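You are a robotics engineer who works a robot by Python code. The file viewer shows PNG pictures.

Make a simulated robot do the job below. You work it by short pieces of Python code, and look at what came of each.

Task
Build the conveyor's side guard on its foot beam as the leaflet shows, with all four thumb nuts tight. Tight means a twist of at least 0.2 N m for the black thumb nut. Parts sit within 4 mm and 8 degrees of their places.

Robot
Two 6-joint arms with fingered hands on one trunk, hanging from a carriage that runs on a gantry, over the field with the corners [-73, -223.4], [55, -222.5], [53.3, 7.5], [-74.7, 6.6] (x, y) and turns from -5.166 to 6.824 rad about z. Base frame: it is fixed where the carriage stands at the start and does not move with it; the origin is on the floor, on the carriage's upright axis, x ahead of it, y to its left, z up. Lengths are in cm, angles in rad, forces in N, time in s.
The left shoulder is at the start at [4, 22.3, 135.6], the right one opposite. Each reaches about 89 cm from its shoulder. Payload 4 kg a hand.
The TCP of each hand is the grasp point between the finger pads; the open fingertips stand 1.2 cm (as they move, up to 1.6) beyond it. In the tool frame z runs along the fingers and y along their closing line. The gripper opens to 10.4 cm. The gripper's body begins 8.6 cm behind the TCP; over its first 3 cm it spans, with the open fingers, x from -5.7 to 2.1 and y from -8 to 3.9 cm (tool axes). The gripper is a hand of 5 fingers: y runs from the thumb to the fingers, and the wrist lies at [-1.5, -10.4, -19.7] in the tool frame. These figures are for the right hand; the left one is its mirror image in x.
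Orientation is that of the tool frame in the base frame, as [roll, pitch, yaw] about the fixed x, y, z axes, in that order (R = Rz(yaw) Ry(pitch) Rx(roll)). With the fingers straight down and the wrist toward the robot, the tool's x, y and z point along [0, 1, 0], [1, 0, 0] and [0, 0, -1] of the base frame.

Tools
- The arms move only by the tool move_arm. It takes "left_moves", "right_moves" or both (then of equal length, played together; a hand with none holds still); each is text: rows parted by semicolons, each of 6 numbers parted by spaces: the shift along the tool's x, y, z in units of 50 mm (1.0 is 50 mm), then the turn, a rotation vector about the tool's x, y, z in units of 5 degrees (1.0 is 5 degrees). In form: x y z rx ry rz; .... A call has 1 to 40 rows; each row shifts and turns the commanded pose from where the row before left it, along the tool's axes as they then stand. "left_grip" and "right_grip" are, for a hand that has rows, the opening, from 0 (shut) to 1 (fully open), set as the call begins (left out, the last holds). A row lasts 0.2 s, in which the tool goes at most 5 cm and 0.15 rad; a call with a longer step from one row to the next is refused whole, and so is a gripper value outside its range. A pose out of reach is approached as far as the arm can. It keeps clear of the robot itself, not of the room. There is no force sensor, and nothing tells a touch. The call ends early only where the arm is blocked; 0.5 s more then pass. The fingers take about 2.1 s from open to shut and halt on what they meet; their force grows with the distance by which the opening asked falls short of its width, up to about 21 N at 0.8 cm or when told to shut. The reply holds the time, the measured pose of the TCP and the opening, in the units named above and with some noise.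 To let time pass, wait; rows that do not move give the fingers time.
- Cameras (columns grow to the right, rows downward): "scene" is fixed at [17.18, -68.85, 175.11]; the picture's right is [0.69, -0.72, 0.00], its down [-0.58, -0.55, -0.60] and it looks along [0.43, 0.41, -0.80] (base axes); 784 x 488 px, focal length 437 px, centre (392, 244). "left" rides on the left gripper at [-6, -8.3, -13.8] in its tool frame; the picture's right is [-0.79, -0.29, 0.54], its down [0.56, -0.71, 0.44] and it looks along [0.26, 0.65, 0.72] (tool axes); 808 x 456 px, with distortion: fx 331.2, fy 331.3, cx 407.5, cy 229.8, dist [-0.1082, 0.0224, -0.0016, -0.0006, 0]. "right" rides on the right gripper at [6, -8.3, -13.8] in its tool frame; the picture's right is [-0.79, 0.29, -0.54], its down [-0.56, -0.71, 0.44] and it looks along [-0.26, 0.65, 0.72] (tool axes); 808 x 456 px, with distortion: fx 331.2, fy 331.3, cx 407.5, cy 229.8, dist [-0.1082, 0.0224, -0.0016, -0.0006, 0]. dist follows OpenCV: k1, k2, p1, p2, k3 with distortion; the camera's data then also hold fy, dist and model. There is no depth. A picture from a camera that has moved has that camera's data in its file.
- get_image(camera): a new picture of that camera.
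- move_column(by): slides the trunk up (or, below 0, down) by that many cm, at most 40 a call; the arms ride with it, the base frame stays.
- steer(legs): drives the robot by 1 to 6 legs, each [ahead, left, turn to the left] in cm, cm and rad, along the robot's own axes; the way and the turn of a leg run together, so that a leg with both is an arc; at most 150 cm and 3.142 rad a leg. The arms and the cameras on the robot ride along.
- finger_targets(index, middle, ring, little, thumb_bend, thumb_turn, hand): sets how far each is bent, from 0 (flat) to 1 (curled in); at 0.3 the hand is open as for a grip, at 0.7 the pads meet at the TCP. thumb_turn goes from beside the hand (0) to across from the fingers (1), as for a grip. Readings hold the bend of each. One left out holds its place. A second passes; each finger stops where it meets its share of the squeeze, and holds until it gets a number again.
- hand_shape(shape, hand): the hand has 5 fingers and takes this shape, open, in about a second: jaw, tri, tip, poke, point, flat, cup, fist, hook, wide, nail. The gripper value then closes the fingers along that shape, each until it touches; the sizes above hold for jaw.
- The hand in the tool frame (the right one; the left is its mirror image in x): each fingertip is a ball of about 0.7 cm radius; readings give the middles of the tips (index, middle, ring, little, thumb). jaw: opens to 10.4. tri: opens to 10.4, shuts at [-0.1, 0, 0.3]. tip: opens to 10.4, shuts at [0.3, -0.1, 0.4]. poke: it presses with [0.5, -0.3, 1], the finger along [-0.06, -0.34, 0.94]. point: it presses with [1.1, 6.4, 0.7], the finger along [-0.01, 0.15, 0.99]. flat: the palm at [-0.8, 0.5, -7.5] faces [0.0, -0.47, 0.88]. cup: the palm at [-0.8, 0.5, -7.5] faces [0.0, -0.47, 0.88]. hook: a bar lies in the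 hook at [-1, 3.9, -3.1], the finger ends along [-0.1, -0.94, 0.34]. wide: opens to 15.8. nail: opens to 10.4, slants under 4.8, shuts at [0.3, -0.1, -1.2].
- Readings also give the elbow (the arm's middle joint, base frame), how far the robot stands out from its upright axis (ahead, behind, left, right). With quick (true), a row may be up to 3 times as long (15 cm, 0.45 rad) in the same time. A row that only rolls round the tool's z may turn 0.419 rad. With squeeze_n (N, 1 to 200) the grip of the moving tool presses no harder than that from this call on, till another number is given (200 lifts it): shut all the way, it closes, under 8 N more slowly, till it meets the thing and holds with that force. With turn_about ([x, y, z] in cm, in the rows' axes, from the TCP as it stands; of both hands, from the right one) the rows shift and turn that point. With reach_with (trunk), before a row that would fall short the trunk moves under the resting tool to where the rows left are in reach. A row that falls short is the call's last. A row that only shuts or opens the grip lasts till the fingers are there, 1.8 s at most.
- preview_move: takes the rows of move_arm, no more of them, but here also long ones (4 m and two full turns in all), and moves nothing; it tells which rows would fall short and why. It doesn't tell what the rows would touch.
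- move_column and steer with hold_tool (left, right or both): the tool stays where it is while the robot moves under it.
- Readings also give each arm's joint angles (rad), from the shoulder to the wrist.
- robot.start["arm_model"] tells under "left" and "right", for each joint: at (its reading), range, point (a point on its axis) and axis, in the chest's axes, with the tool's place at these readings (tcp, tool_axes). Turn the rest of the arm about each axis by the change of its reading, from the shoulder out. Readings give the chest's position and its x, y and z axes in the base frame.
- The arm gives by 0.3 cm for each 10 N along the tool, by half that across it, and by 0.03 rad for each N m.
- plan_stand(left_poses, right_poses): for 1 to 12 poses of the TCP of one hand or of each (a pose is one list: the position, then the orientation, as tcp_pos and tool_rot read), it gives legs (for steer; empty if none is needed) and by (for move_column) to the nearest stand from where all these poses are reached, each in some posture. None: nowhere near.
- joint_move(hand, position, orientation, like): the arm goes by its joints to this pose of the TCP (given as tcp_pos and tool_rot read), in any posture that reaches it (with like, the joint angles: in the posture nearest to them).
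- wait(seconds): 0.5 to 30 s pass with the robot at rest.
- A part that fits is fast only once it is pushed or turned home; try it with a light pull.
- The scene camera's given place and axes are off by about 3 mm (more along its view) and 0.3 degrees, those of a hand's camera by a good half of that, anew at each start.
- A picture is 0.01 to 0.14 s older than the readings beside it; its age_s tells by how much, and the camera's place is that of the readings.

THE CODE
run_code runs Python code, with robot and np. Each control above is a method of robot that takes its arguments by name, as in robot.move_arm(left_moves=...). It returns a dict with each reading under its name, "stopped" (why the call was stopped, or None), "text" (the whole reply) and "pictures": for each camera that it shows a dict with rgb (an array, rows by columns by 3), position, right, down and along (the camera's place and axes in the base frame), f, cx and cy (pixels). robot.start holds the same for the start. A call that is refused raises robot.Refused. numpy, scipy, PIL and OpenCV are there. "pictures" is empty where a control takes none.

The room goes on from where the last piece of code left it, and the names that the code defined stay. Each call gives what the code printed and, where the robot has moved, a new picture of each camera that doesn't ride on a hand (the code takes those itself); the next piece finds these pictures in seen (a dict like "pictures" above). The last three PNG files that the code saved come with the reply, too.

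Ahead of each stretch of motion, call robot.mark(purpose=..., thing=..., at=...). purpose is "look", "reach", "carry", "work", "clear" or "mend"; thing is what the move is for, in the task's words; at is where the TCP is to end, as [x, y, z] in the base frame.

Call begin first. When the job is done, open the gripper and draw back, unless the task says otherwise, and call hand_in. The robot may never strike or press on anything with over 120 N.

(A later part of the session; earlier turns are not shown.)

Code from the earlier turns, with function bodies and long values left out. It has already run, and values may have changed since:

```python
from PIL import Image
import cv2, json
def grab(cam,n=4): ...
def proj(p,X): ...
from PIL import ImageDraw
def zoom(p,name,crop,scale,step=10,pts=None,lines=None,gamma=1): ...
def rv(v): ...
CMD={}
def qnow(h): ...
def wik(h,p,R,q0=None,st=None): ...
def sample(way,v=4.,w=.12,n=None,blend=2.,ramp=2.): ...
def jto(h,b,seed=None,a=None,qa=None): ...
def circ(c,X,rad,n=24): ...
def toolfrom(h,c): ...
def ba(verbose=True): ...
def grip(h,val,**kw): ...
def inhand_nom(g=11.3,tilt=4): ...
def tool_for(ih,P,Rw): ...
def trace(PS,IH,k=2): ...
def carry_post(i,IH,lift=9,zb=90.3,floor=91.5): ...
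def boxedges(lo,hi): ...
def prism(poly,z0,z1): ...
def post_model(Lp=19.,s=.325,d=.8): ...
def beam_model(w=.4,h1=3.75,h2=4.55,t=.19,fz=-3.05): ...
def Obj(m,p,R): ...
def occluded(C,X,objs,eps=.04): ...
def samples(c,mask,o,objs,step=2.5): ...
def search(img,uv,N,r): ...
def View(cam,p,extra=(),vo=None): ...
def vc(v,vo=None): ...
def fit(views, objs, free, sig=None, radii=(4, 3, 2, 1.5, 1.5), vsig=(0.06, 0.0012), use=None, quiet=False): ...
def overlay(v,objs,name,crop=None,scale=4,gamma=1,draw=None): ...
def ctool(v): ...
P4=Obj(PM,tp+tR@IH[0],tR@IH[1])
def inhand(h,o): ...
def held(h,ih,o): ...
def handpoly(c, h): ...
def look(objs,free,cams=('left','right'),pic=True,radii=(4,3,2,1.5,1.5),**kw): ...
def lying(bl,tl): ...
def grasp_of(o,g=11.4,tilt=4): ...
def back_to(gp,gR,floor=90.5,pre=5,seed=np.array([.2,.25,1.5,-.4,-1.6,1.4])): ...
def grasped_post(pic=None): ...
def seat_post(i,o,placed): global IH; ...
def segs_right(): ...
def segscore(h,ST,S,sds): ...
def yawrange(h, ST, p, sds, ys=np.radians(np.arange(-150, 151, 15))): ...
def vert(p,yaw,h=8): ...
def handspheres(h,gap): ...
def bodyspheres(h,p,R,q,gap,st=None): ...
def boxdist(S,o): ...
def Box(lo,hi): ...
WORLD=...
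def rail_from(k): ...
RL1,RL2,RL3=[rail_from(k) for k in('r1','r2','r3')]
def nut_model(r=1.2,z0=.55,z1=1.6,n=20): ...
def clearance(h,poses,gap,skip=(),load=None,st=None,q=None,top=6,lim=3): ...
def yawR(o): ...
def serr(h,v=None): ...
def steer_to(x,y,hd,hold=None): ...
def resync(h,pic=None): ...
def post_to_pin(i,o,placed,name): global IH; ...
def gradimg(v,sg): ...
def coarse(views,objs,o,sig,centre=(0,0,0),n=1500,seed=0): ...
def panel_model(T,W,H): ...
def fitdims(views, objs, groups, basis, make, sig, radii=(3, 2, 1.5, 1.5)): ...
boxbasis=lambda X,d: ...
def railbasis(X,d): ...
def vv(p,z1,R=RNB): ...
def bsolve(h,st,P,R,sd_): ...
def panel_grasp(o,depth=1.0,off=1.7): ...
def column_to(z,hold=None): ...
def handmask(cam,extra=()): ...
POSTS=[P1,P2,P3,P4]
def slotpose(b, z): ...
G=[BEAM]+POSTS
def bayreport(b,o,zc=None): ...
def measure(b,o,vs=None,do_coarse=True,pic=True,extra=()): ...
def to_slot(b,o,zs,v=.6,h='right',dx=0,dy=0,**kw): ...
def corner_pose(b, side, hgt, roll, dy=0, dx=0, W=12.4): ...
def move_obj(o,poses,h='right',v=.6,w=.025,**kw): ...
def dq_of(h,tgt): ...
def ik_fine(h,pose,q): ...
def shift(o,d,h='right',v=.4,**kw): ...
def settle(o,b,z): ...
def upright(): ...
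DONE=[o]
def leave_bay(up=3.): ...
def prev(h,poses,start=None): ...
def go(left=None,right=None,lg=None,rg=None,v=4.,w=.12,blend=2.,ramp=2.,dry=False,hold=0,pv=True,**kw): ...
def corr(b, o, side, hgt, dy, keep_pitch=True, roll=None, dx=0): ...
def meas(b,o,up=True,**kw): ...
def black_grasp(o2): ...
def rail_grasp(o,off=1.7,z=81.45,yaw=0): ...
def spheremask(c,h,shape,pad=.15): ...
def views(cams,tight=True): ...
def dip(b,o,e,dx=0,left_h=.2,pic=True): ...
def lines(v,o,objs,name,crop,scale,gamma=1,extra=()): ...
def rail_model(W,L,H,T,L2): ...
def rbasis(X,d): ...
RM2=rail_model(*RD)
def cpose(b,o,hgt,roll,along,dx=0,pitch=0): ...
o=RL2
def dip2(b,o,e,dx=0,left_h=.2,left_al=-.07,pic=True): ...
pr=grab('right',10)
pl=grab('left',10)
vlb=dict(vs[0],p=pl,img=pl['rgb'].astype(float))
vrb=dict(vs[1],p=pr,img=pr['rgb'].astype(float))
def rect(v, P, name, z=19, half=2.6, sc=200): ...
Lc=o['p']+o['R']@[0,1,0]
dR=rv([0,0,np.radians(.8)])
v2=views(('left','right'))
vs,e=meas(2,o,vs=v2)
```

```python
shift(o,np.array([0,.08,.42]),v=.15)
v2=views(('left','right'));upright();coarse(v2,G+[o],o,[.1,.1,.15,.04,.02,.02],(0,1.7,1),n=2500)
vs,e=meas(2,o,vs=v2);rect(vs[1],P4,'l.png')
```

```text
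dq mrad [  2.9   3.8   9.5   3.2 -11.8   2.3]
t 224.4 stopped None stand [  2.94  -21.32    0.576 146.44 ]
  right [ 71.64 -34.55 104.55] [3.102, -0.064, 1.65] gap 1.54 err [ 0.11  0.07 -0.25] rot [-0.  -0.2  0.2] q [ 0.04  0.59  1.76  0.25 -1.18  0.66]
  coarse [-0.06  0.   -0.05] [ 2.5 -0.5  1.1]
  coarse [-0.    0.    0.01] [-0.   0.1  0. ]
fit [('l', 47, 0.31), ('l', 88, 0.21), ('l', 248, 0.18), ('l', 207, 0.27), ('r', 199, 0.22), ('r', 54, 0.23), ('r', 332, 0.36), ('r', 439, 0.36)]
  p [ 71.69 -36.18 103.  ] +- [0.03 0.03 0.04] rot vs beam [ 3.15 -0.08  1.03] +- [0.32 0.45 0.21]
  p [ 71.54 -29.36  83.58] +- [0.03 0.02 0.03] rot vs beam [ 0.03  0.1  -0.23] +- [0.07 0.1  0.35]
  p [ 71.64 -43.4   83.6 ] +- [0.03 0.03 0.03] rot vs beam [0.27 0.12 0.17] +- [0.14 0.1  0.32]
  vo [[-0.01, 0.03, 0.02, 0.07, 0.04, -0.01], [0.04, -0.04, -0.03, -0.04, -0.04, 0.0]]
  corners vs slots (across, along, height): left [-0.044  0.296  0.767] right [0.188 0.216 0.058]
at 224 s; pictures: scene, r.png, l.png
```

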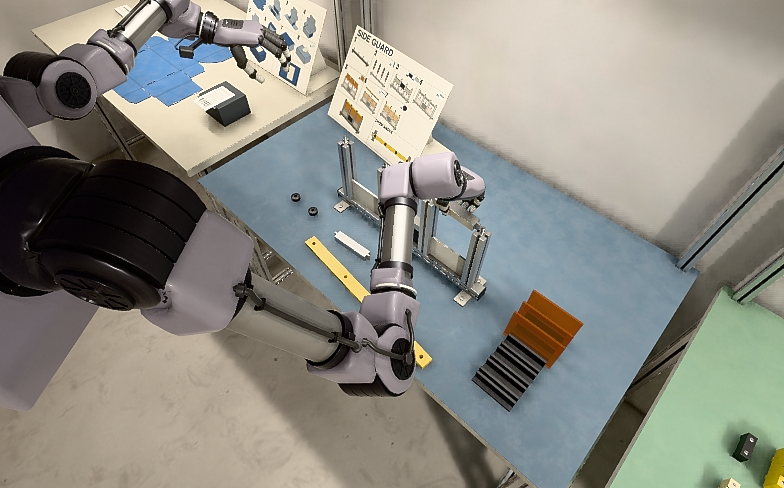

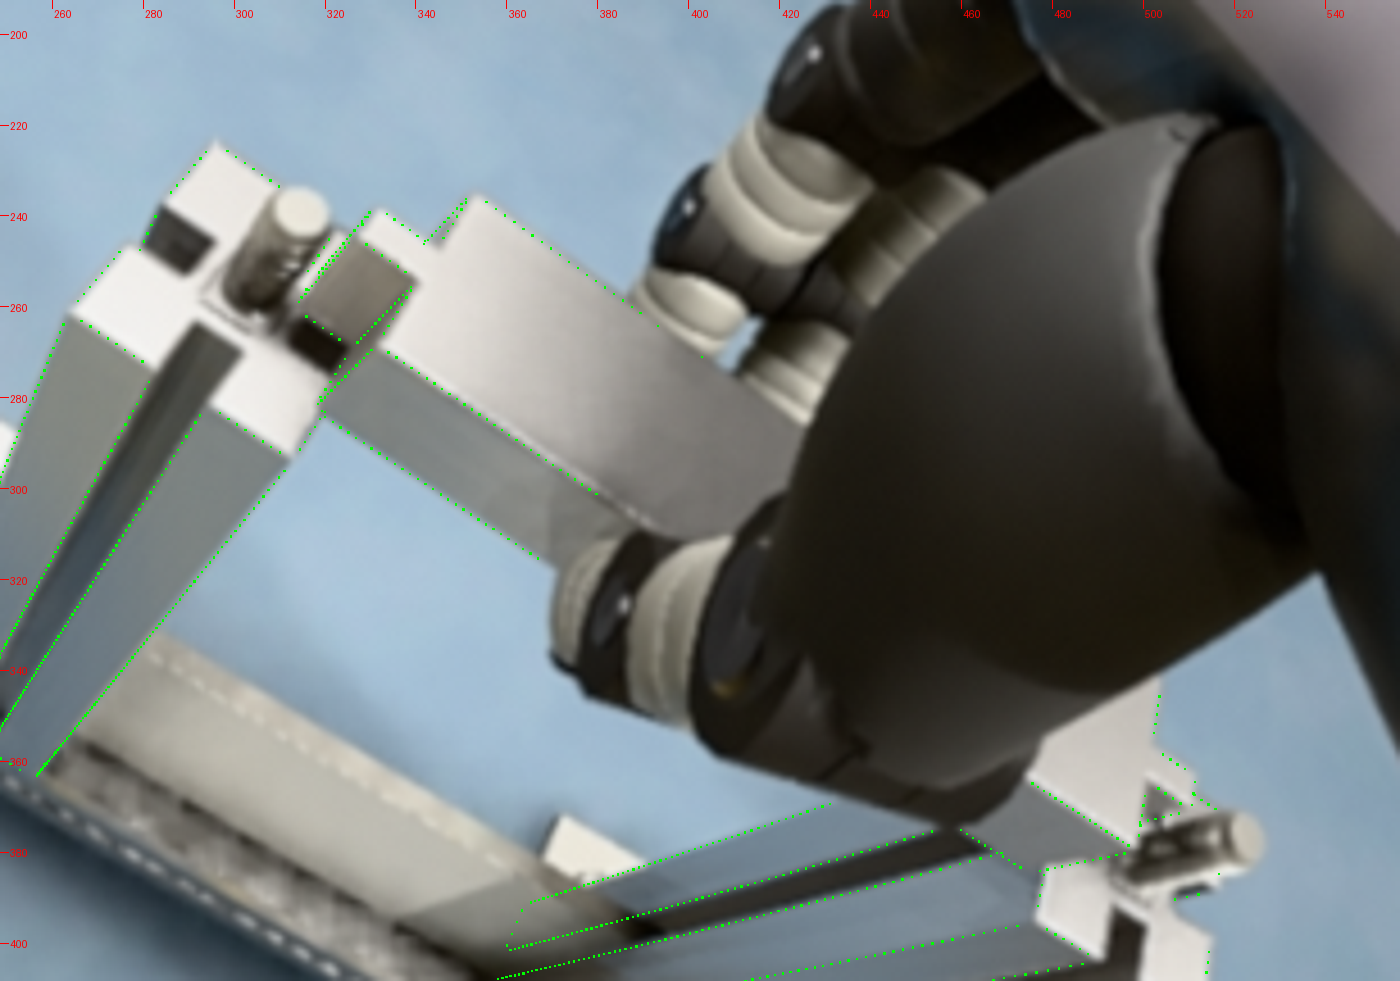

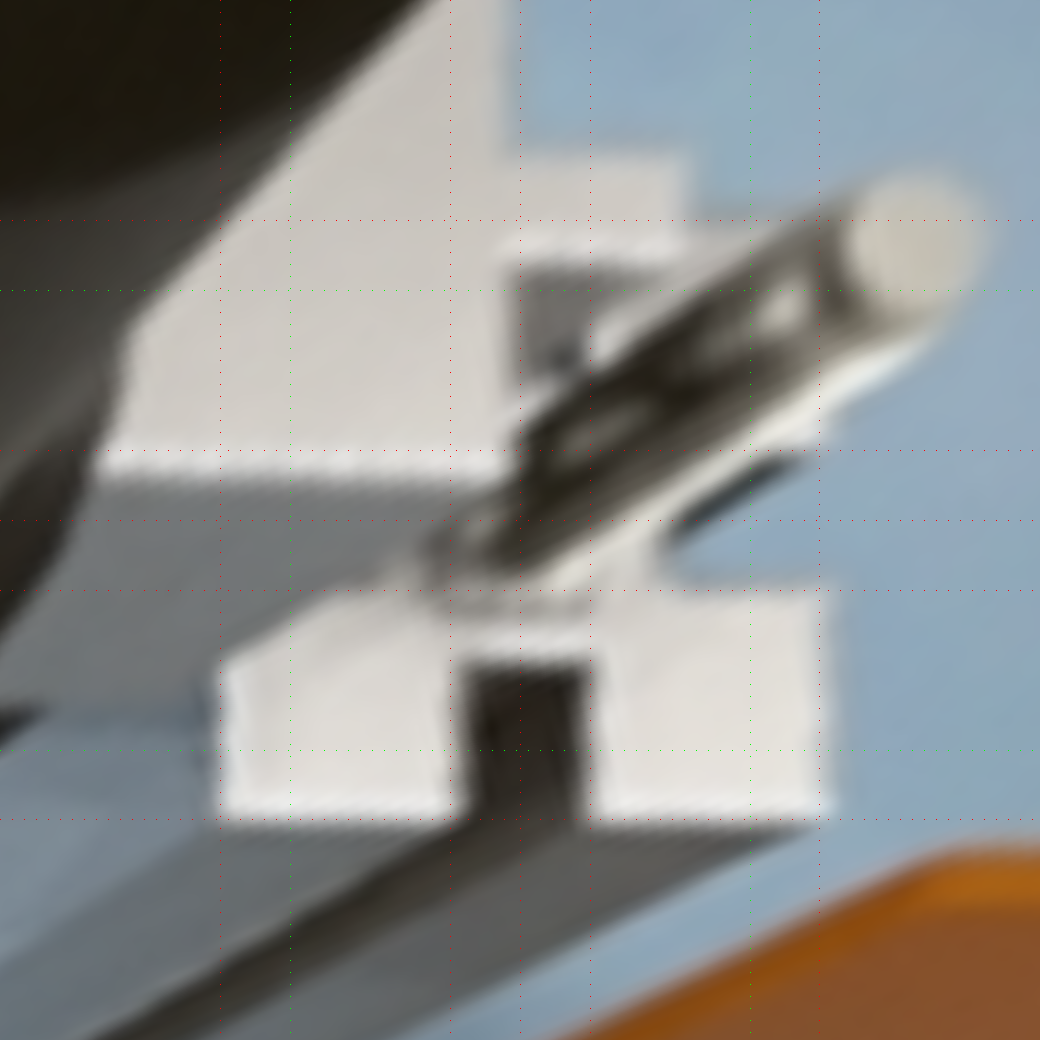

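```python
Lc=o['p']+o['R']@[0,2,0];dR=rv([0,0,np.radians(-.8)])
move_obj(o,[(Lc+dR@(o['p']-Lc)+[0,-.03,0.02],dR@o['R'])],v=.15,w=.01)
vs,e=meas(2,o,pic=False);rect(vs[1],P4,'l.png')
```

```text
t 225.1 stopped None stand [  2.93  -21.32    0.576 146.44 ]
  right [ 71.76 -34.6  104.56] [3.101, -0.067, 1.639] gap 1.54 err [ 0.23  0.05 -0.26] rot [ 0.2 -0.3  0.4] q [ 0.04  0.58  1.76  0.24 -1.18  0.67]
  coarse [-0.06  0.01 -0.  ] [-0.  -0.5  0. ]
fit [('l', 45, 0.3), ('l', 87, 0.2), ('l', 256, 0.16), ('l', 207, 0.26), ('r', 198, 0.22), ('r', 55, 0.17), ('r', 333, 0.35), ('r', 437, 0.33)]
  p [ 71.64 -36.17 103.07] +- [0.03 0.03 0.04] rot vs beam [ 3.47 -0.28  0.59] +- [0.31 0.45 0.2 ]
  p [ 71.54 -29.37  83.58] +- [0.02 0.02 0.03] rot vs beam [ 0.03  0.04 -0.33] +- [0.07 0.09 0.35]
  p [ 71.63 -43.4   83.59] +- [0.03 0.03 0.03] rot vs beam [0.23 0.02 0.11] +- [0.15 0.1  0.32]
  vo [[0.0, 0.03, 0.02, 0.06, 0.03, -0.03], [0.03, -0.04, -0.05, -0.03, 0.01, 0.04]]
  corners vs slots (across, along, height): left [-0.029  0.306  0.87 ] right [0.124 0.209 0.09 ]
at 225 s; pictures: scene, l.png
```

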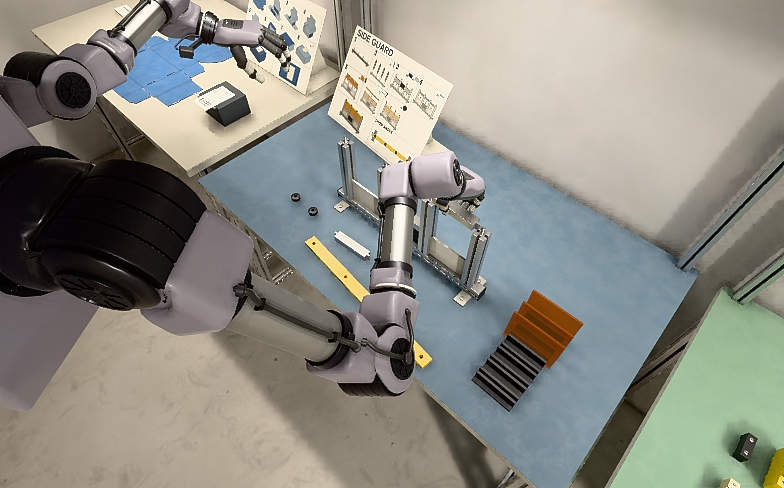

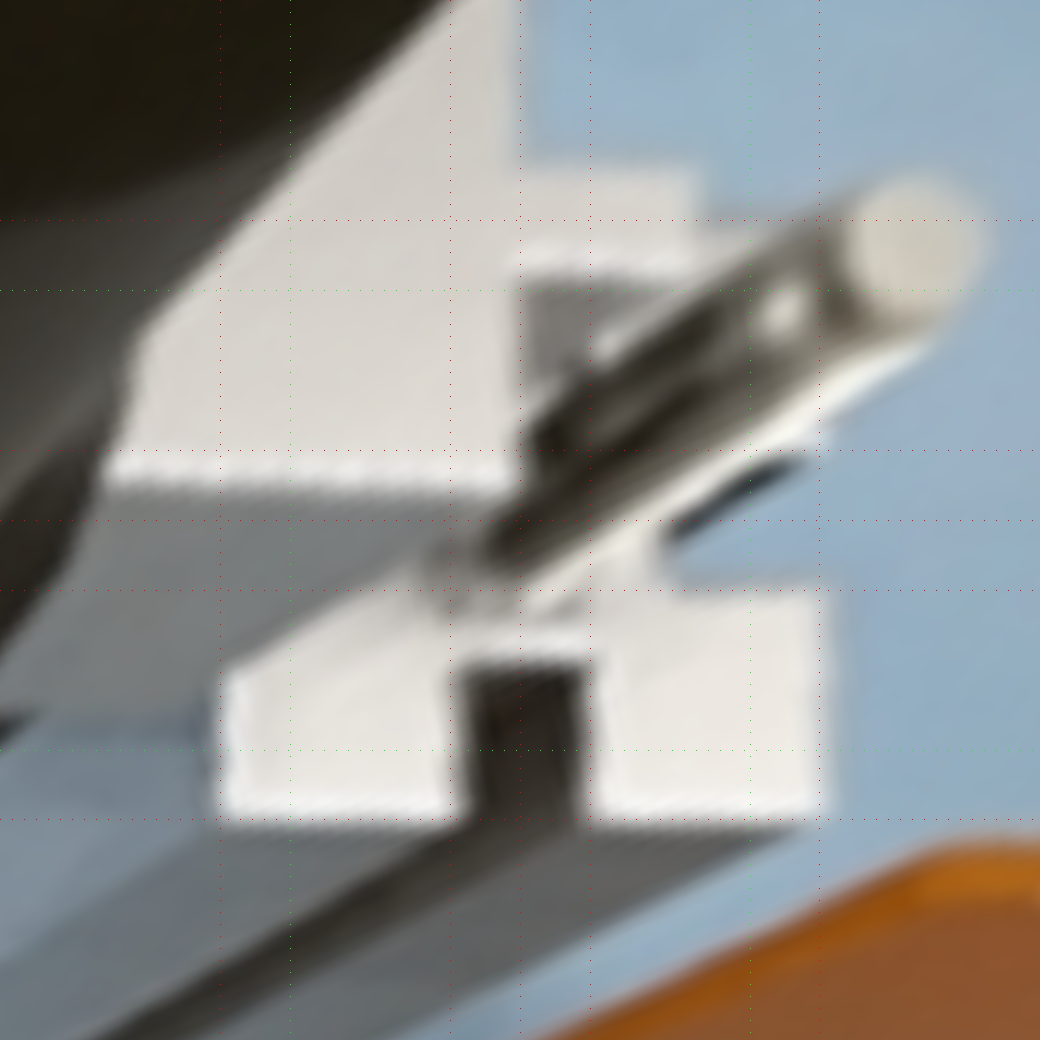

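```python
robot.mark(purpose='carry',thing='second rail',at=[71.6,-34.7,92.1])
shift(o,np.array([0,0,-.14]),v=.15)
vs,e=meas(2,o,pic=False);rect(vs[1],P4,'l.png')
```

```text
dq mrad [-0.4 -2.2 -3.3 -1.8  3.5 -1.1]
t 226.0 stopped None stand [  2.94  -21.32    0.576 146.44 ]
  right [ 71.72 -34.47 104.41] [3.1, -0.067, 1.637] gap 1.54 err [ 0.19  0.18 -0.27] rot [ 0.2 -0.3  0.2] q [ 0.05  0.58  1.76  0.24 -1.18  0.67]
  coarse [ 0.14 -0.19  0.08] [ 0.2  0.1 -0.2]
fit [('l', 43, 0.29), ('l', 88, 0.21), ('l', 253, 0.16), ('l', 208, 0.28), ('r', 196, 0.23), ('r', 54, 0.4), ('r', 336, 0.33), ('r', 442, 0.35)]
  p [ 71.75 -36.21 102.97] +- [0.03 0.03 0.04] rot vs beam [ 3.45 -0.13  0.47] +- [0.31 0.45 0.2 ]
  p [ 71.56 -29.38  83.58] +- [0.02 0.02 0.03] rot vs beam [ 0.07  0.12 -0.24] +- [0.07 0.09 0.35]
  p [ 71.64 -43.41  83.6 ] +- [0.03 0.03 0.03] rot vs beam [0.36 0.17 0.09] +- [0.14 0.1  0.31]
  vo [[-0.02, 0.03, 0.01, 0.07, 0.04, 0.0], [-0.08, -0.03, -0.05, -0.03, 0.06, -0.04]]
  corners vs slots (across, along, height): left [0.054 0.291 0.77 ] right [ 0.166  0.217 -0.011]
at 226 s; pictures: scene, l.png
```

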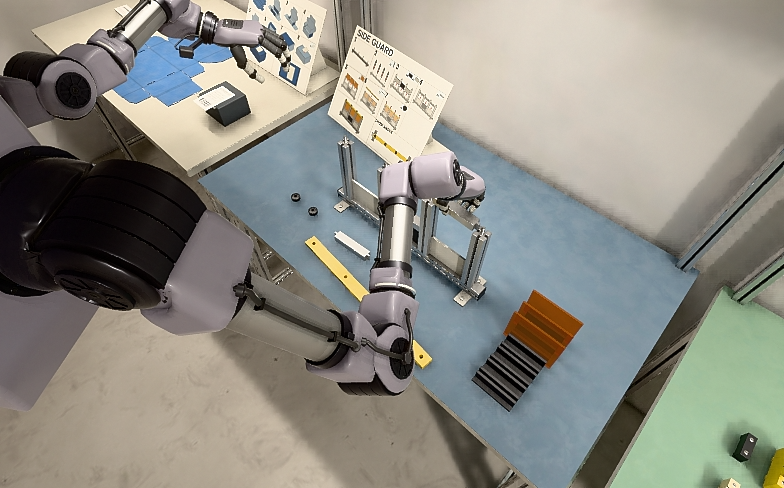

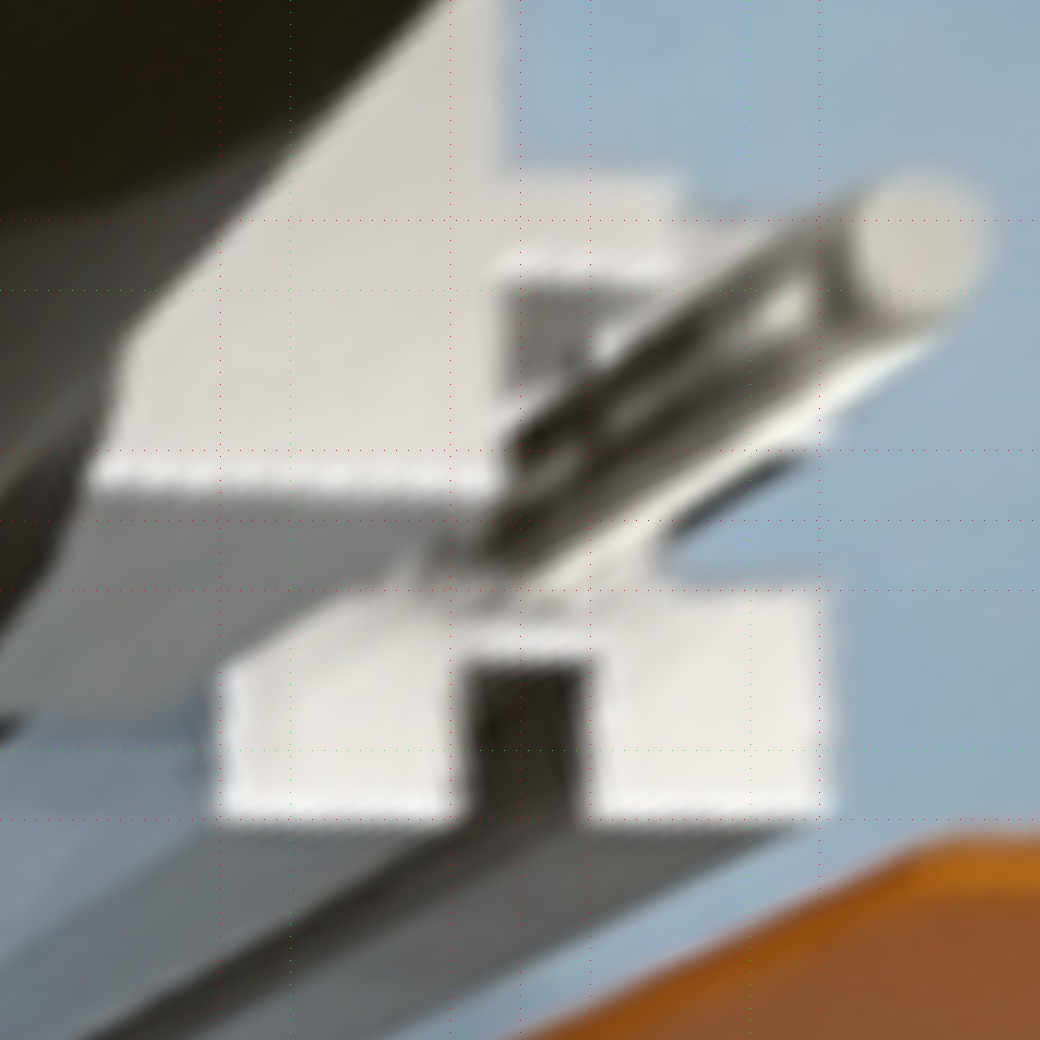

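```python
Lc=o['p']+o['R']@[0,3.5,0];dR=rv([0,0,np.radians(-.6)])
move_obj(o,[(Lc+dR@(o['p']-Lc),dR@o['R'])],v=.15,w=.01)
vs,e=meas(2,o,pic=False);rect(vs[1],P4,'l.png')
if 0<e[1,0]<.105:
    shift(o,np.array([0,0,-.35]),v=.15)
    vs,e=meas(2,o)
```

```text
t 226.6 stopped None stand [  2.94  -21.32    0.576 146.44 ]
  right [ 71.66 -34.64 104.51] [3.108, -0.061, 1.628] gap 1.54 err [ 0.15  0.01 -0.17] rot [-0.2  0.1  0.4] q [ 0.05  0.58  1.76  0.23 -1.2   0.67]
  coarse [-0.15 -0.05  0.11] [ 0.1 -0.4  0.3]
fit [('l', 42, 0.3), ('l', 87, 0.16), ('l', 251, 0.17), ('l', 207, 0.28), ('r', 194, 0.19), ('r', 56, 0.37), ('r', 332, 0.35), ('r', 431, 0.35)]
  p [ 71.65 -36.24 103.05] +- [0.03 0.03 0.04] rot vs beam [ 3.04  0.2  -0.2 ] +- [0.31 0.45 0.2 ]
  p [ 71.53 -29.37  83.58] +- [0.03 0.02 0.03] rot vs beam [ 0.1   0.06 -0.4 ] +- [0.07 0.1  0.35]
  p [ 71.61 -43.42  83.6 ] +- [0.03 0.03 0.03] rot vs beam [0.33 0.06 0.11] +- [0.15 0.1  0.32]
  vo [[-0.02, 0.03, 0.01, 0.04, 0.03, -0.03], [0.01, -0.05, 0.02, -0.05, -0.03, 0.02]]
  corners vs slots (across, along, height): left [0.077 0.27  0.796] right [0.054 0.188 0.108]
  dq mrad [-0.9 -5.4 -8.3 -4.4  8.8 -2.7]
t 227.9 stopped None stand [  2.94  -21.33    0.576 146.44 ]
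  right [ 71.65 -34.54 104.1 ] [3.109, -0.06, 1.629] gap 1.49 err [ 0.14  0.11 -0.23] rot [-0.3  0.2  0.4] q [ 0.05  0.57  1.75  0.22 -1.19  0.67]
  coarse [-0.07 -0.01 -0.04] [-0.2 -0.9 -0.1]
fit [('l', 43, 0.29), ('l', 87, 0.19), ('l', 252, 0.17), ('l', 208, 0.25), ('r', 195, 0.19), ('r', 56, 0.29), ('r', 334, 0.35), ('r', 434, 0.39)]
  p [ 71.62 -36.22 102.68] +- [0.03 0.03 0.04] rot vs beam [ 3.03 -0.36 -0.36] +- [0.31 0.45 0.2 ]
  p [ 71.54 -29.36  83.58] +- [0.02 0.02 0.03] rot vs beam [ 0.03  0.08 -0.37] +- [0.07 0.1  0.34]
  p [ 71.64 -43.4   83.6 ] +- [0.03 0.03 0.03] rot vs beam [0.29 0.05 0.13] +- [0.16 0.1  0.32]
  vo [[-0.0, 0.03, 0.02, 0.07, 0.04, -0.01], [0.02, -0.03, -0.03, -0.02, -0.02, -0.02]]
  corners vs slots (across, along, height): left [0.038 0.259 0.432] right [-0.024  0.179 -0.255]
at 228 s; pictures: scene, l.png, r.png
```

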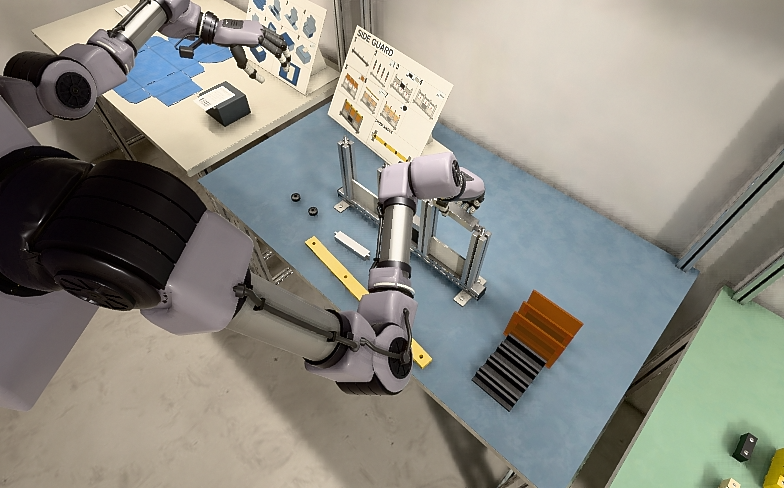

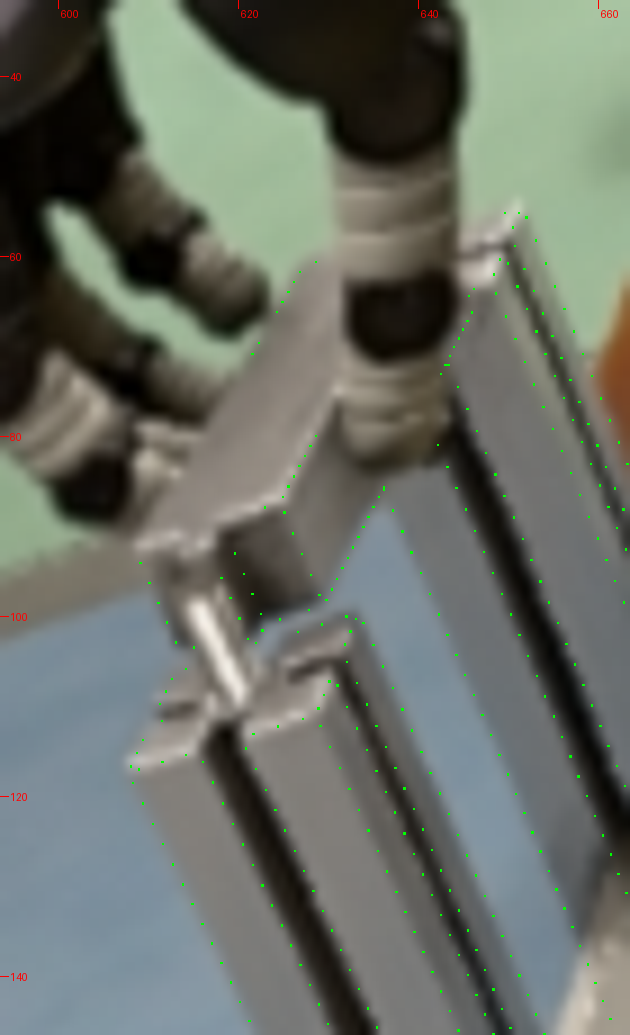

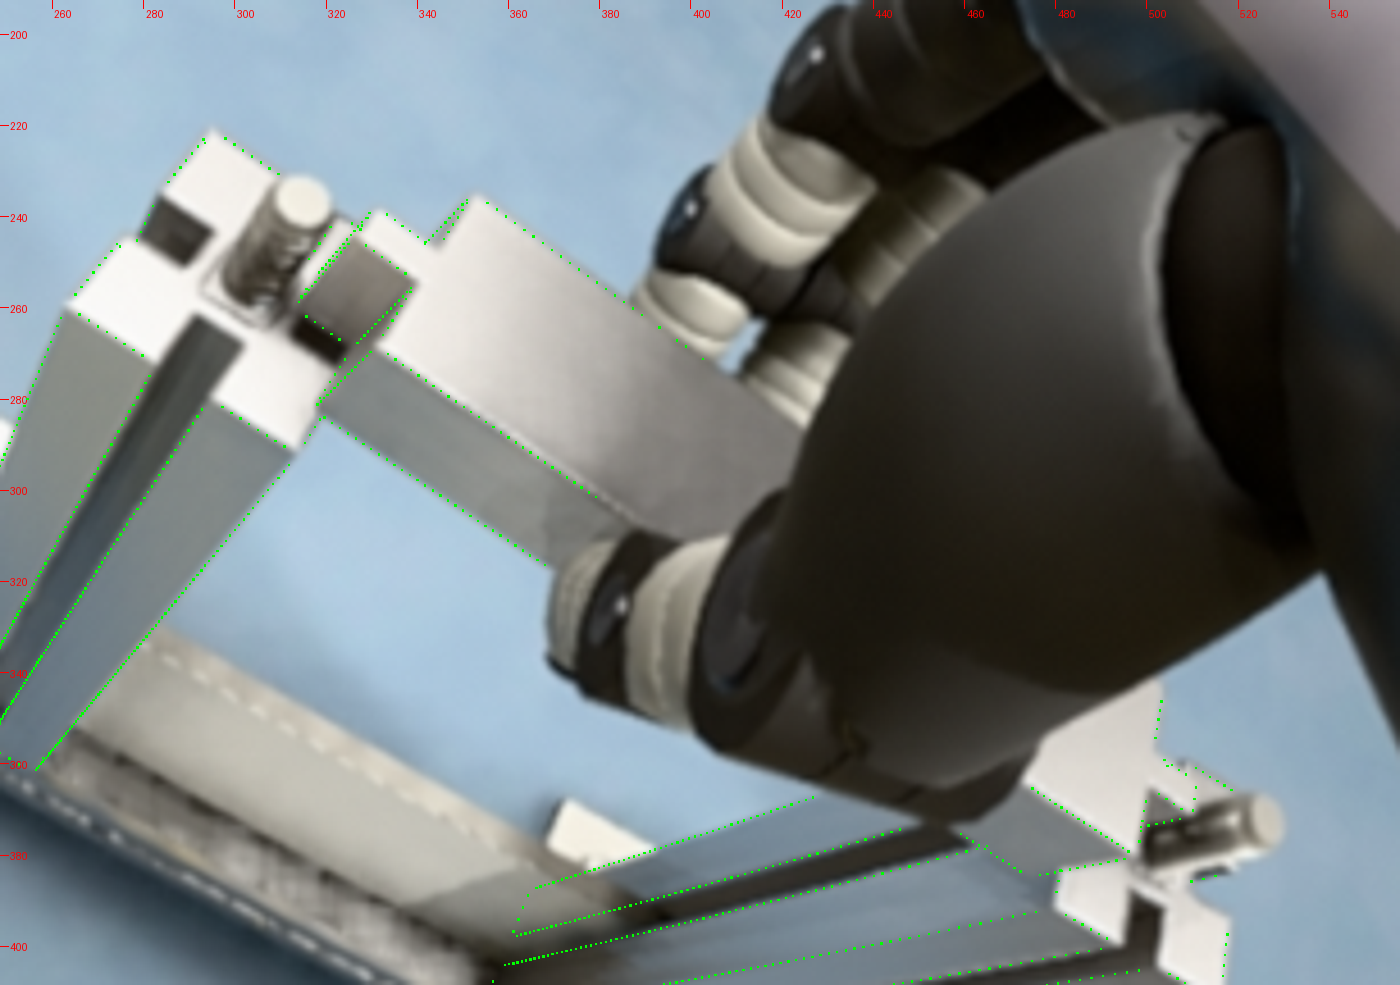

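```python
shift(o,np.array([0,-.33,-.24]),v=.2)
vs,e=meas(2,o,pic=False)
if -.04<e[0,0]<.085 and e[0,1]<0 and e[0,2]>0:
    shift(o,np.array([0,0,-.6]),v=.2)
    vs,e=meas(2,o)
```

```text
dq mrad [-8.2  8.1 -4.   5.7 11.9  3.6]
t 229.0 stopped None stand [  2.93  -21.33    0.576 146.44 ]
  right [ 71.66 -34.87 103.84] [3.109, -0.06, 1.629] gap 1.49 err [ 0.15  0.11 -0.25] rot [-0.3  0.2  0.4] q [ 0.04  0.57  1.74  0.23 -1.17  0.67]
  coarse [ 0.02  0.06 -0.12] [-0.1 -0.6 -0.1]
fit [('l', 54, 0.39), ('l', 89, 0.22), ('l', 251, 0.17), ('l', 205, 0.28), ('r', 193, 0.23), ('r', 59, 0.34), ('r', 351, 0.35), ('r', 441, 0.36)]
  p [ 71.63 -36.5  102.3 ] +- [0.03 0.03 0.04] rot vs beam [ 2.89 -0.4  -0.49] +- [0.31 0.48 0.2 ]
  p [ 71.55 -29.36  83.58] +- [0.03 0.02 0.03] rot vs beam [ 0.01  0.12 -0.29] +- [0.07 0.1  0.33]
  p [ 71.64 -43.39  83.6 ] +- [0.03 0.03 0.03] rot vs beam [0.34 0.05 0.13] +- [0.16 0.1  0.31]
  vo [[-0.01, 0.03, 0.02, 0.07, 0.05, -0.0], [0.0, 0.03, -0.01, 0.02, -0.02, -0.01]]
  corners vs slots (across, along, height): left [ 0.054 -0.028  0.036] right [-0.022 -0.097 -0.618]
  dq mrad [ -1.2  -9.4 -14.7  -7.5  15.   -4.9]
t 230.5 stopped None stand [  2.94  -21.32    0.576 146.44 ]
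  right [ 71.62 -34.9  103.29] [3.109, -0.06, 1.629] gap 1.5 err [ 0.11  0.08 -0.2 ] rot [-0.3  0.2  0.4] q [ 0.04  0.56  1.73  0.22 -1.16  0.67]
  coarse [-0.05 -0.09  0.09] [-0.5 -0.4 -0.1]
fit [('l', 37, 0.35), ('l', 87, 0.19), ('l', 257, 0.17), ('l', 196, 0.26), ('r', 191, 0.2), ('r', 58, 0.42), ('r', 363, 0.34), ('r', 441, 0.35)]
  p [ 71.62 -36.5  101.73] +- [0.03 0.03 0.05] rot vs beam [ 2.65 -0.46 -0.54] +- [0.35 0.49 0.23]
  p [ 71.54 -29.37  83.58] +- [0.03 0.02 0.03] rot vs beam [-0.01  0.06 -0.37] +- [0.07 0.1  0.32]
  p [ 71.63 -43.41  83.6 ] +- [0.03 0.03 0.03] rot vs beam [0.39 0.03 0.12] +- [0.16 0.1  0.3 ]
  vo [[0.0, 0.03, 0.02, 0.06, 0.04, -0.02], [-0.07, -0.05, -0.02, -0.02, 0.05, -0.04]]
  corners vs slots (across, along, height): left [ 0.068 -0.03  -0.556] right [-0.035 -0.078 -1.166]
at 231 s; pictures: scene, l.png, r.png
```

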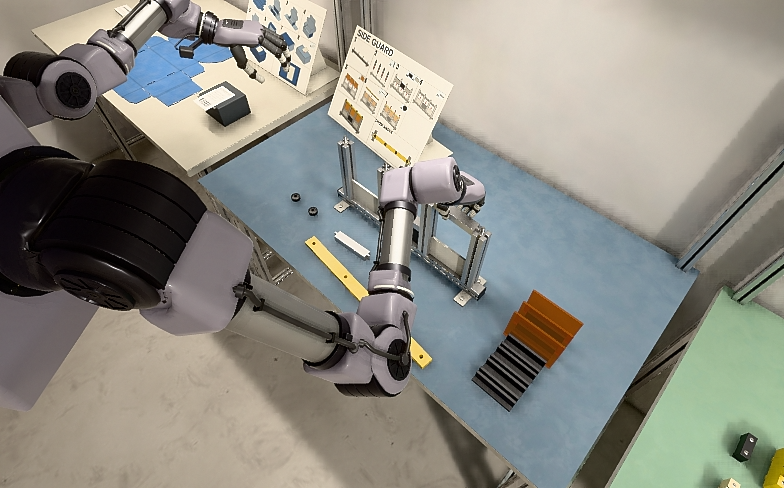

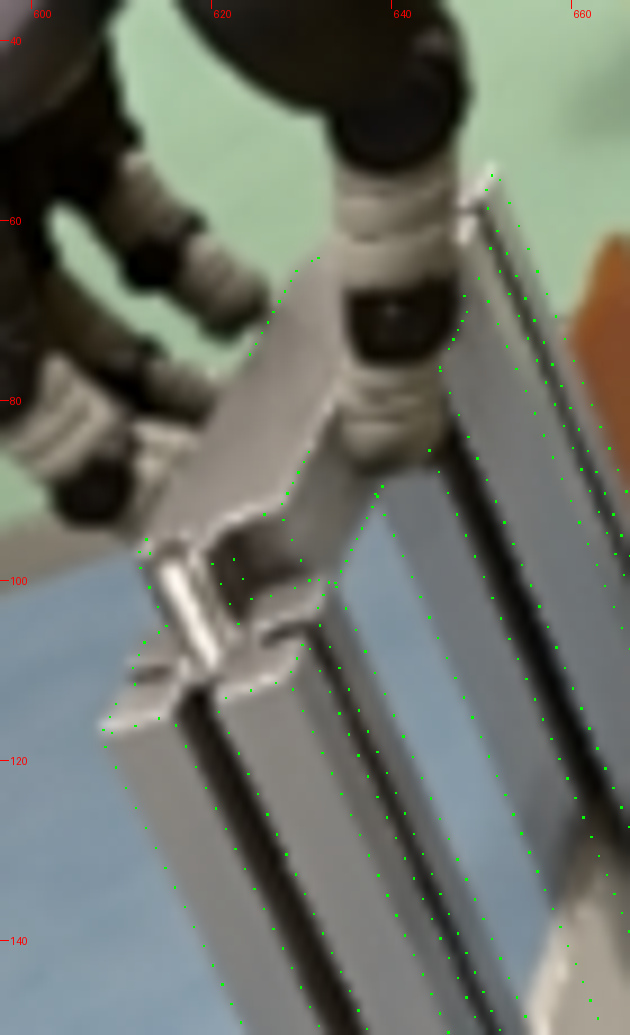

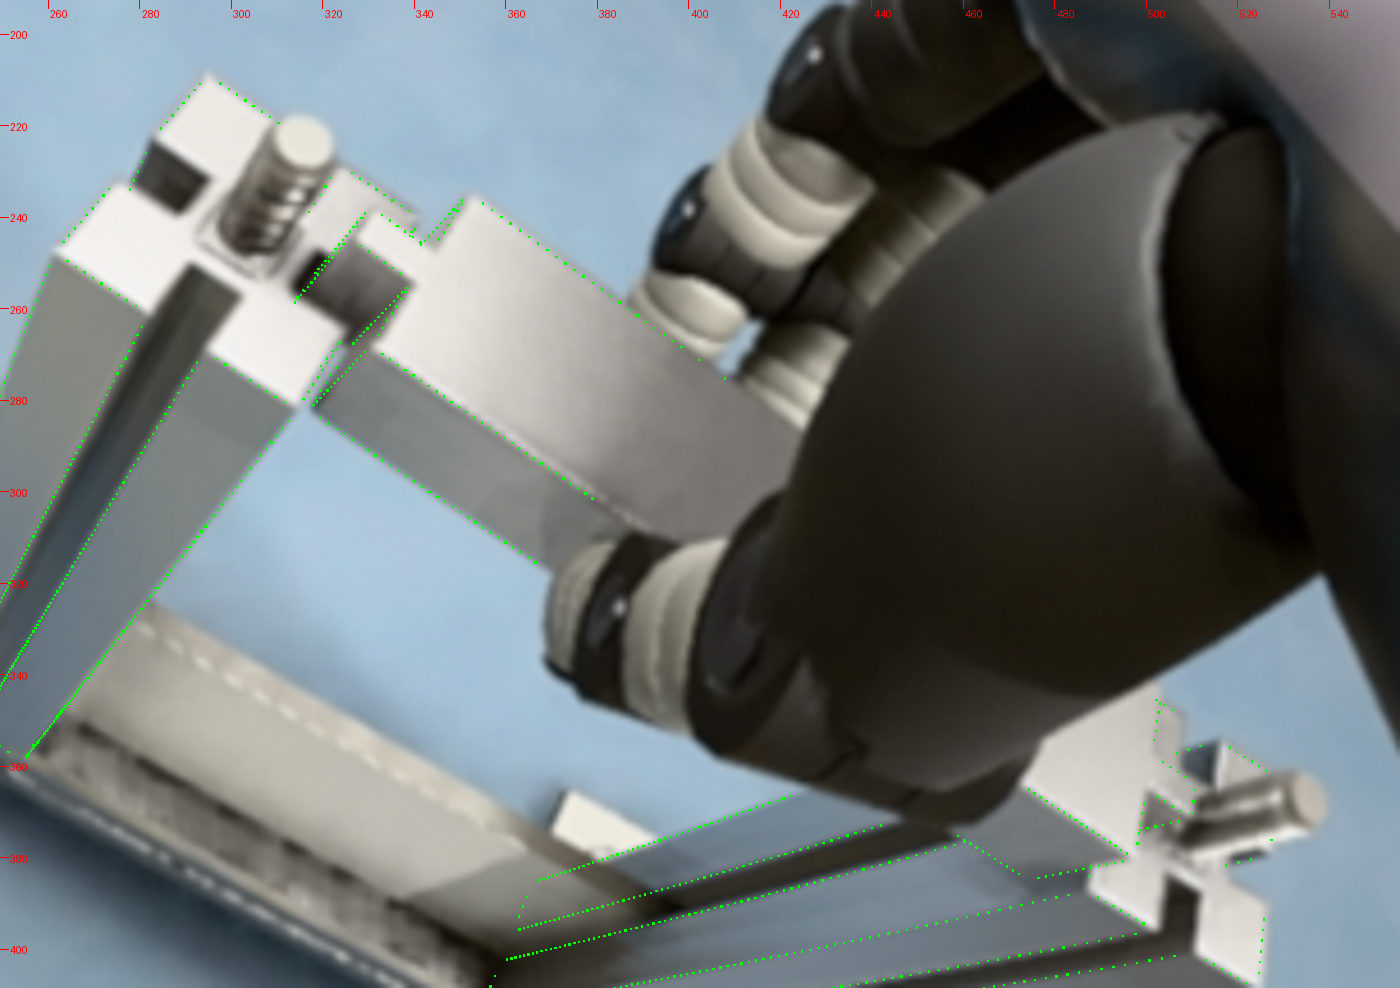

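```python
upright();c,Rb=slotpose(2,102.6);ih=inhand('right',o)
PP=[(np.r_[c[:2]+[.02,-.02],100.9],Rb@rv([np.radians(.3),0,0])),(np.r_[c[:2]+[.02,-.02],99.],Rb),(np.r_[c[:2]+[.02,-.02],90.65],Rb)]
PS=go(right=[tool_for(ih,*P) for P in PP],dry=True,v=1.2);clearance('right',PS['right'],1.8)
move_obj(o,PP,v=1.0)
def placed_view(o,b,z0=-4,z1=4):
    vs=views(('left','right'));objs=G+DONE+[o]
    for v in vs:
        pts=np.atleast_2d(proj(vc(v),[o['p']+o['R']@[0,s*8.5,z] for s in(-1,1) for z in(z0,z1)]));lo=np.maximum(pts.min(0)-15,0).astype(int);hi=np.minimum(pts.max(0)+15,[808,456]).astype(int)
        overlay(v,objs,v['cam'][0]+'.png',(*lo,*hi),min(9,1400/(hi[0]-lo[0]),1100/(hi[1]-lo[1])),draw=[o]+POSTS[b:b+2])
    return vs
vs=placed_view(o,2)
```

```text
right n 12 margin 0.78 smin 0.39 dq 0.04 q [ 0.08  0.4   1.39  0.06 -0.89  0.59]
  preview: every row is in reach
right fingertips at the last pose, as now bent (base frame): [[73.3, -34.0, 91.7], [73.3, -35.7, 91.7], [73.4, -37.4, 92.2], [73.1, -39.2, 93.3], [69.9, -34.9, 91.7]]
  clearance: [('low3', 'tip', 1.1, 11), ('post4', 'palm', 1.3, 10), ('post4', 'finger', 1.5, 8), ('post4', 'tip', 1.7, 4), ('post3', 'finger', 1.8, 9), ('post3', 'palm', 1.8, 9)]
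t 233.6 stopped None stand [  2.94  -21.32    0.576 146.44 ]
  right [ 71.66 -34.85  92.23] [3.113, -0.02, 1.637] gap 1.53 err [ 0.17 -0.04 -0.1 ] rot [ 0.1 -0.2  0.3] q [ 0.08  0.4   1.38  0.07 -0.88  0.58]
at 234 s; pictures: scene, l.png, r.png
```

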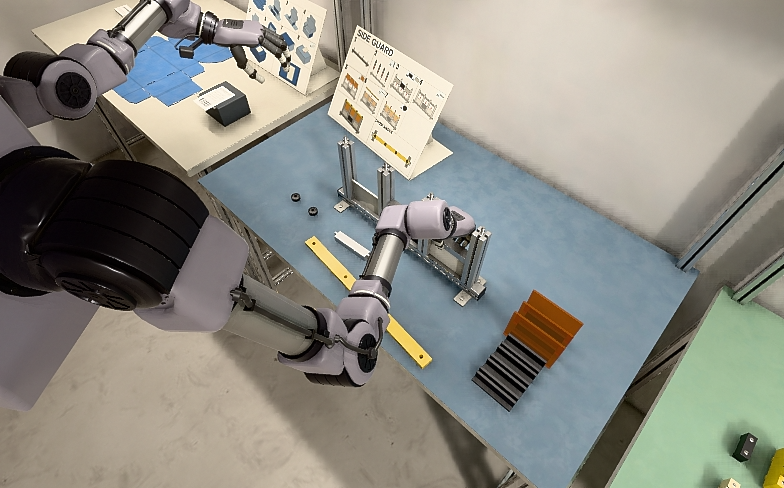

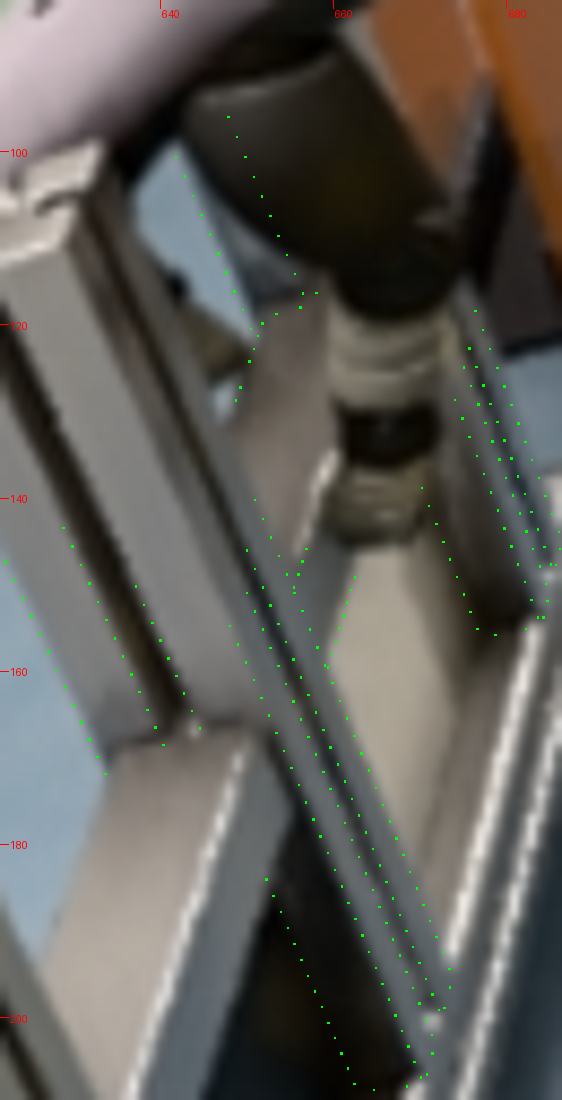

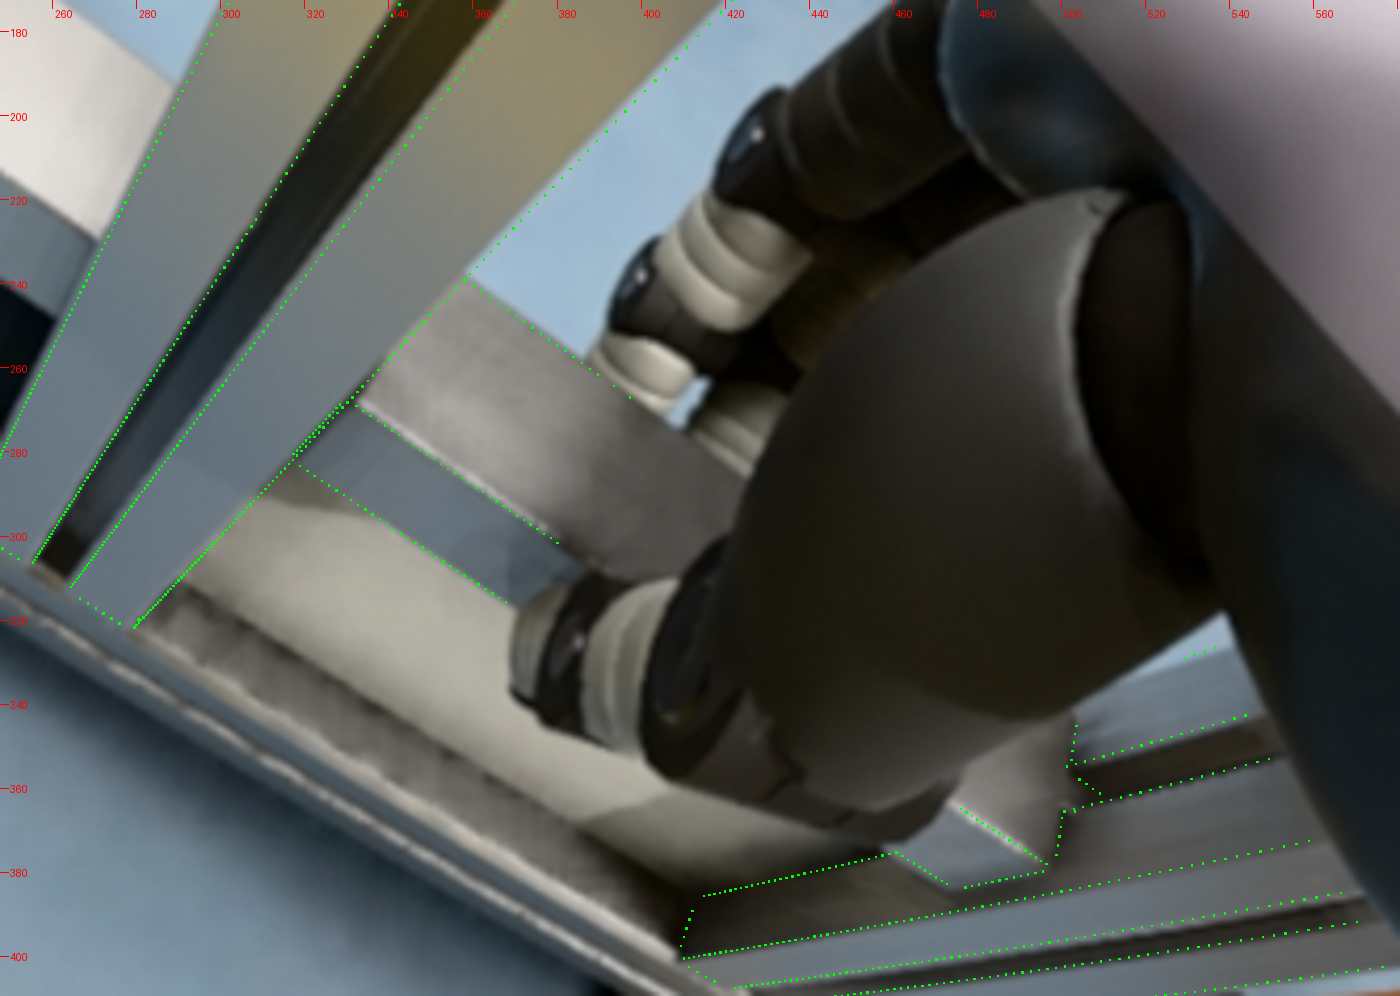

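```python
settle(o,2,90.62);DONE.append(o);WORLD['mid3']=o
ihR=(np.array([-1.7,-.1,1.6]),inhand('right',RL2)[1])
o=RL3;g=rail_grasp(o,z=81.6,yaw=2.5)
p,R=CMD['right']
W=[(p+[0,0,3.2],R),(p+[-8.5,.5,3.8],R),(g[0]+[1,-6,8],g[1]),(g[0]+[0,0,3.4],g[1])]
PS=go(right=W,dry=True,v=3.2);clearance('right',PS['right'],4.2)
tgt=tool_for(ihR,*cpose(0,o,2.9,1.8,.1));print(g,tgt)
Wc=[(g[0]+[0,0,3],g[1]),(np.array([63.5,-13.,90]),g[1]),(np.array([64.,-13.,100]),g[1]),(np.array([66.3,-10.5,tgt[0][2]+.8]),tgt[1]),(tgt[0]+[-1.5,-.5,.3],tgt[1]),tgt]
path=sample([CMD['right']]+W+[g],6,.2,blend=0)+sample([g]+Wc,3.5)
print(len(path));r=prev('right',path)
q=qnow('right')
for P in path:
    q,ok=wik('right',*P,q);print(P[0].round(1),q[1].round(3),end='; ')
clearance('right',sample([g]+Wc,2),1.8,load=(ihR,RM2),skip=('rail3',))
```

```text
right n 14 margin 0.24 smin 0.29 dq 0.12 q [ 0.19 -0.16  1.09 -0.62 -0.76  0.78]
  preview: every row is in reach
right fingertips at the last pose, as now bent (base frame): [[61.8, -10.6, 84.4], [61.9, -12.3, 84.4], [62.1, -14.0, 84.9], [61.9, -15.9, 86.1], [58.5, -11.7, 84.5]]
  clearance: [('mid3', 'tip', 0.8, 0), ('post4', 'palm', 1.3, 0), ('post4', 'finger', 1.4, 1), ('post3', 'finger', 1.5, 2), ('post4', 'tip', 1.6, 2), ('post3', 'tip', 1.7, 2)]
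(array([ 60.159, -11.527,  81.6  ]), array([[-0.121,  0.993,  0.   ],
       [ 0.993,  0.121,  0.   ],
       [ 0.   ,  0.   , -1.   ]])) (array([ 71.334,  -6.6  , 107.383]), array([[-0.059,  0.998,  0.024],
       [ 0.997,  0.058,  0.052],
       [ 0.05 ,  0.027, -0.998]]))
21
  preview: every row is in reach
right fingertips at the last pose, as now bent (base frame): [[73.0, -5.7, 106.8], [73.0, -7.4, 106.7], [73.1, -9.1, 107.1], [72.8, -11.0, 108.2], [69.6, -6.6, 106.8]]
[ 71.5 -34.8  93.8] 0.415; [ 68.9 -34.7  95.7] 0.43; [ 63.  -34.3  96.1] 0.4; [ 62.4 -29.   94. ] 0.213; [ 61.8 -23.5  91.9] 0.062; [ 61.2 -18.1  89.8] -0.057; [ 60.5 -13.4  86.5] -0.135; [ 60.2 -11.5  83.1] -0.148; [ 60.2 -11.5  81.6] -0.139; [ 60.2 -11.5  82.5] -0.144; [ 60.5 -11.7  85. ] -0.152; [ 62.2 -12.4  87.9] -0.133; [ 63.5 -13.   90.9] -0.117; [ 63.7 -13.   94.3] -0.125; [ 63.9 -13.   97.8] -0.133; [ 64.3 -12.6 101.1] -0.143; [ 65.2 -11.7 104.3] -0.155; [ 66.2 -10.6 107.4] -0.167; [ 68.5  -8.4 107.9] -0.166; [ 70.6  -6.9 107.5] -0.154; [ 71.3  -6.6 107.4] -0.146;   clearance: [('table', 'load', 0.3, 0), ('table', 'tip', 0.9, 0), ('post2', 'load', 1.1, 18), ('post1', 'load', 1.3, 19), ('post2', 'tip', 1.8, 10), ('post2', 'finger', 1.8, 10)]
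at 234 s; pictures: scene
```

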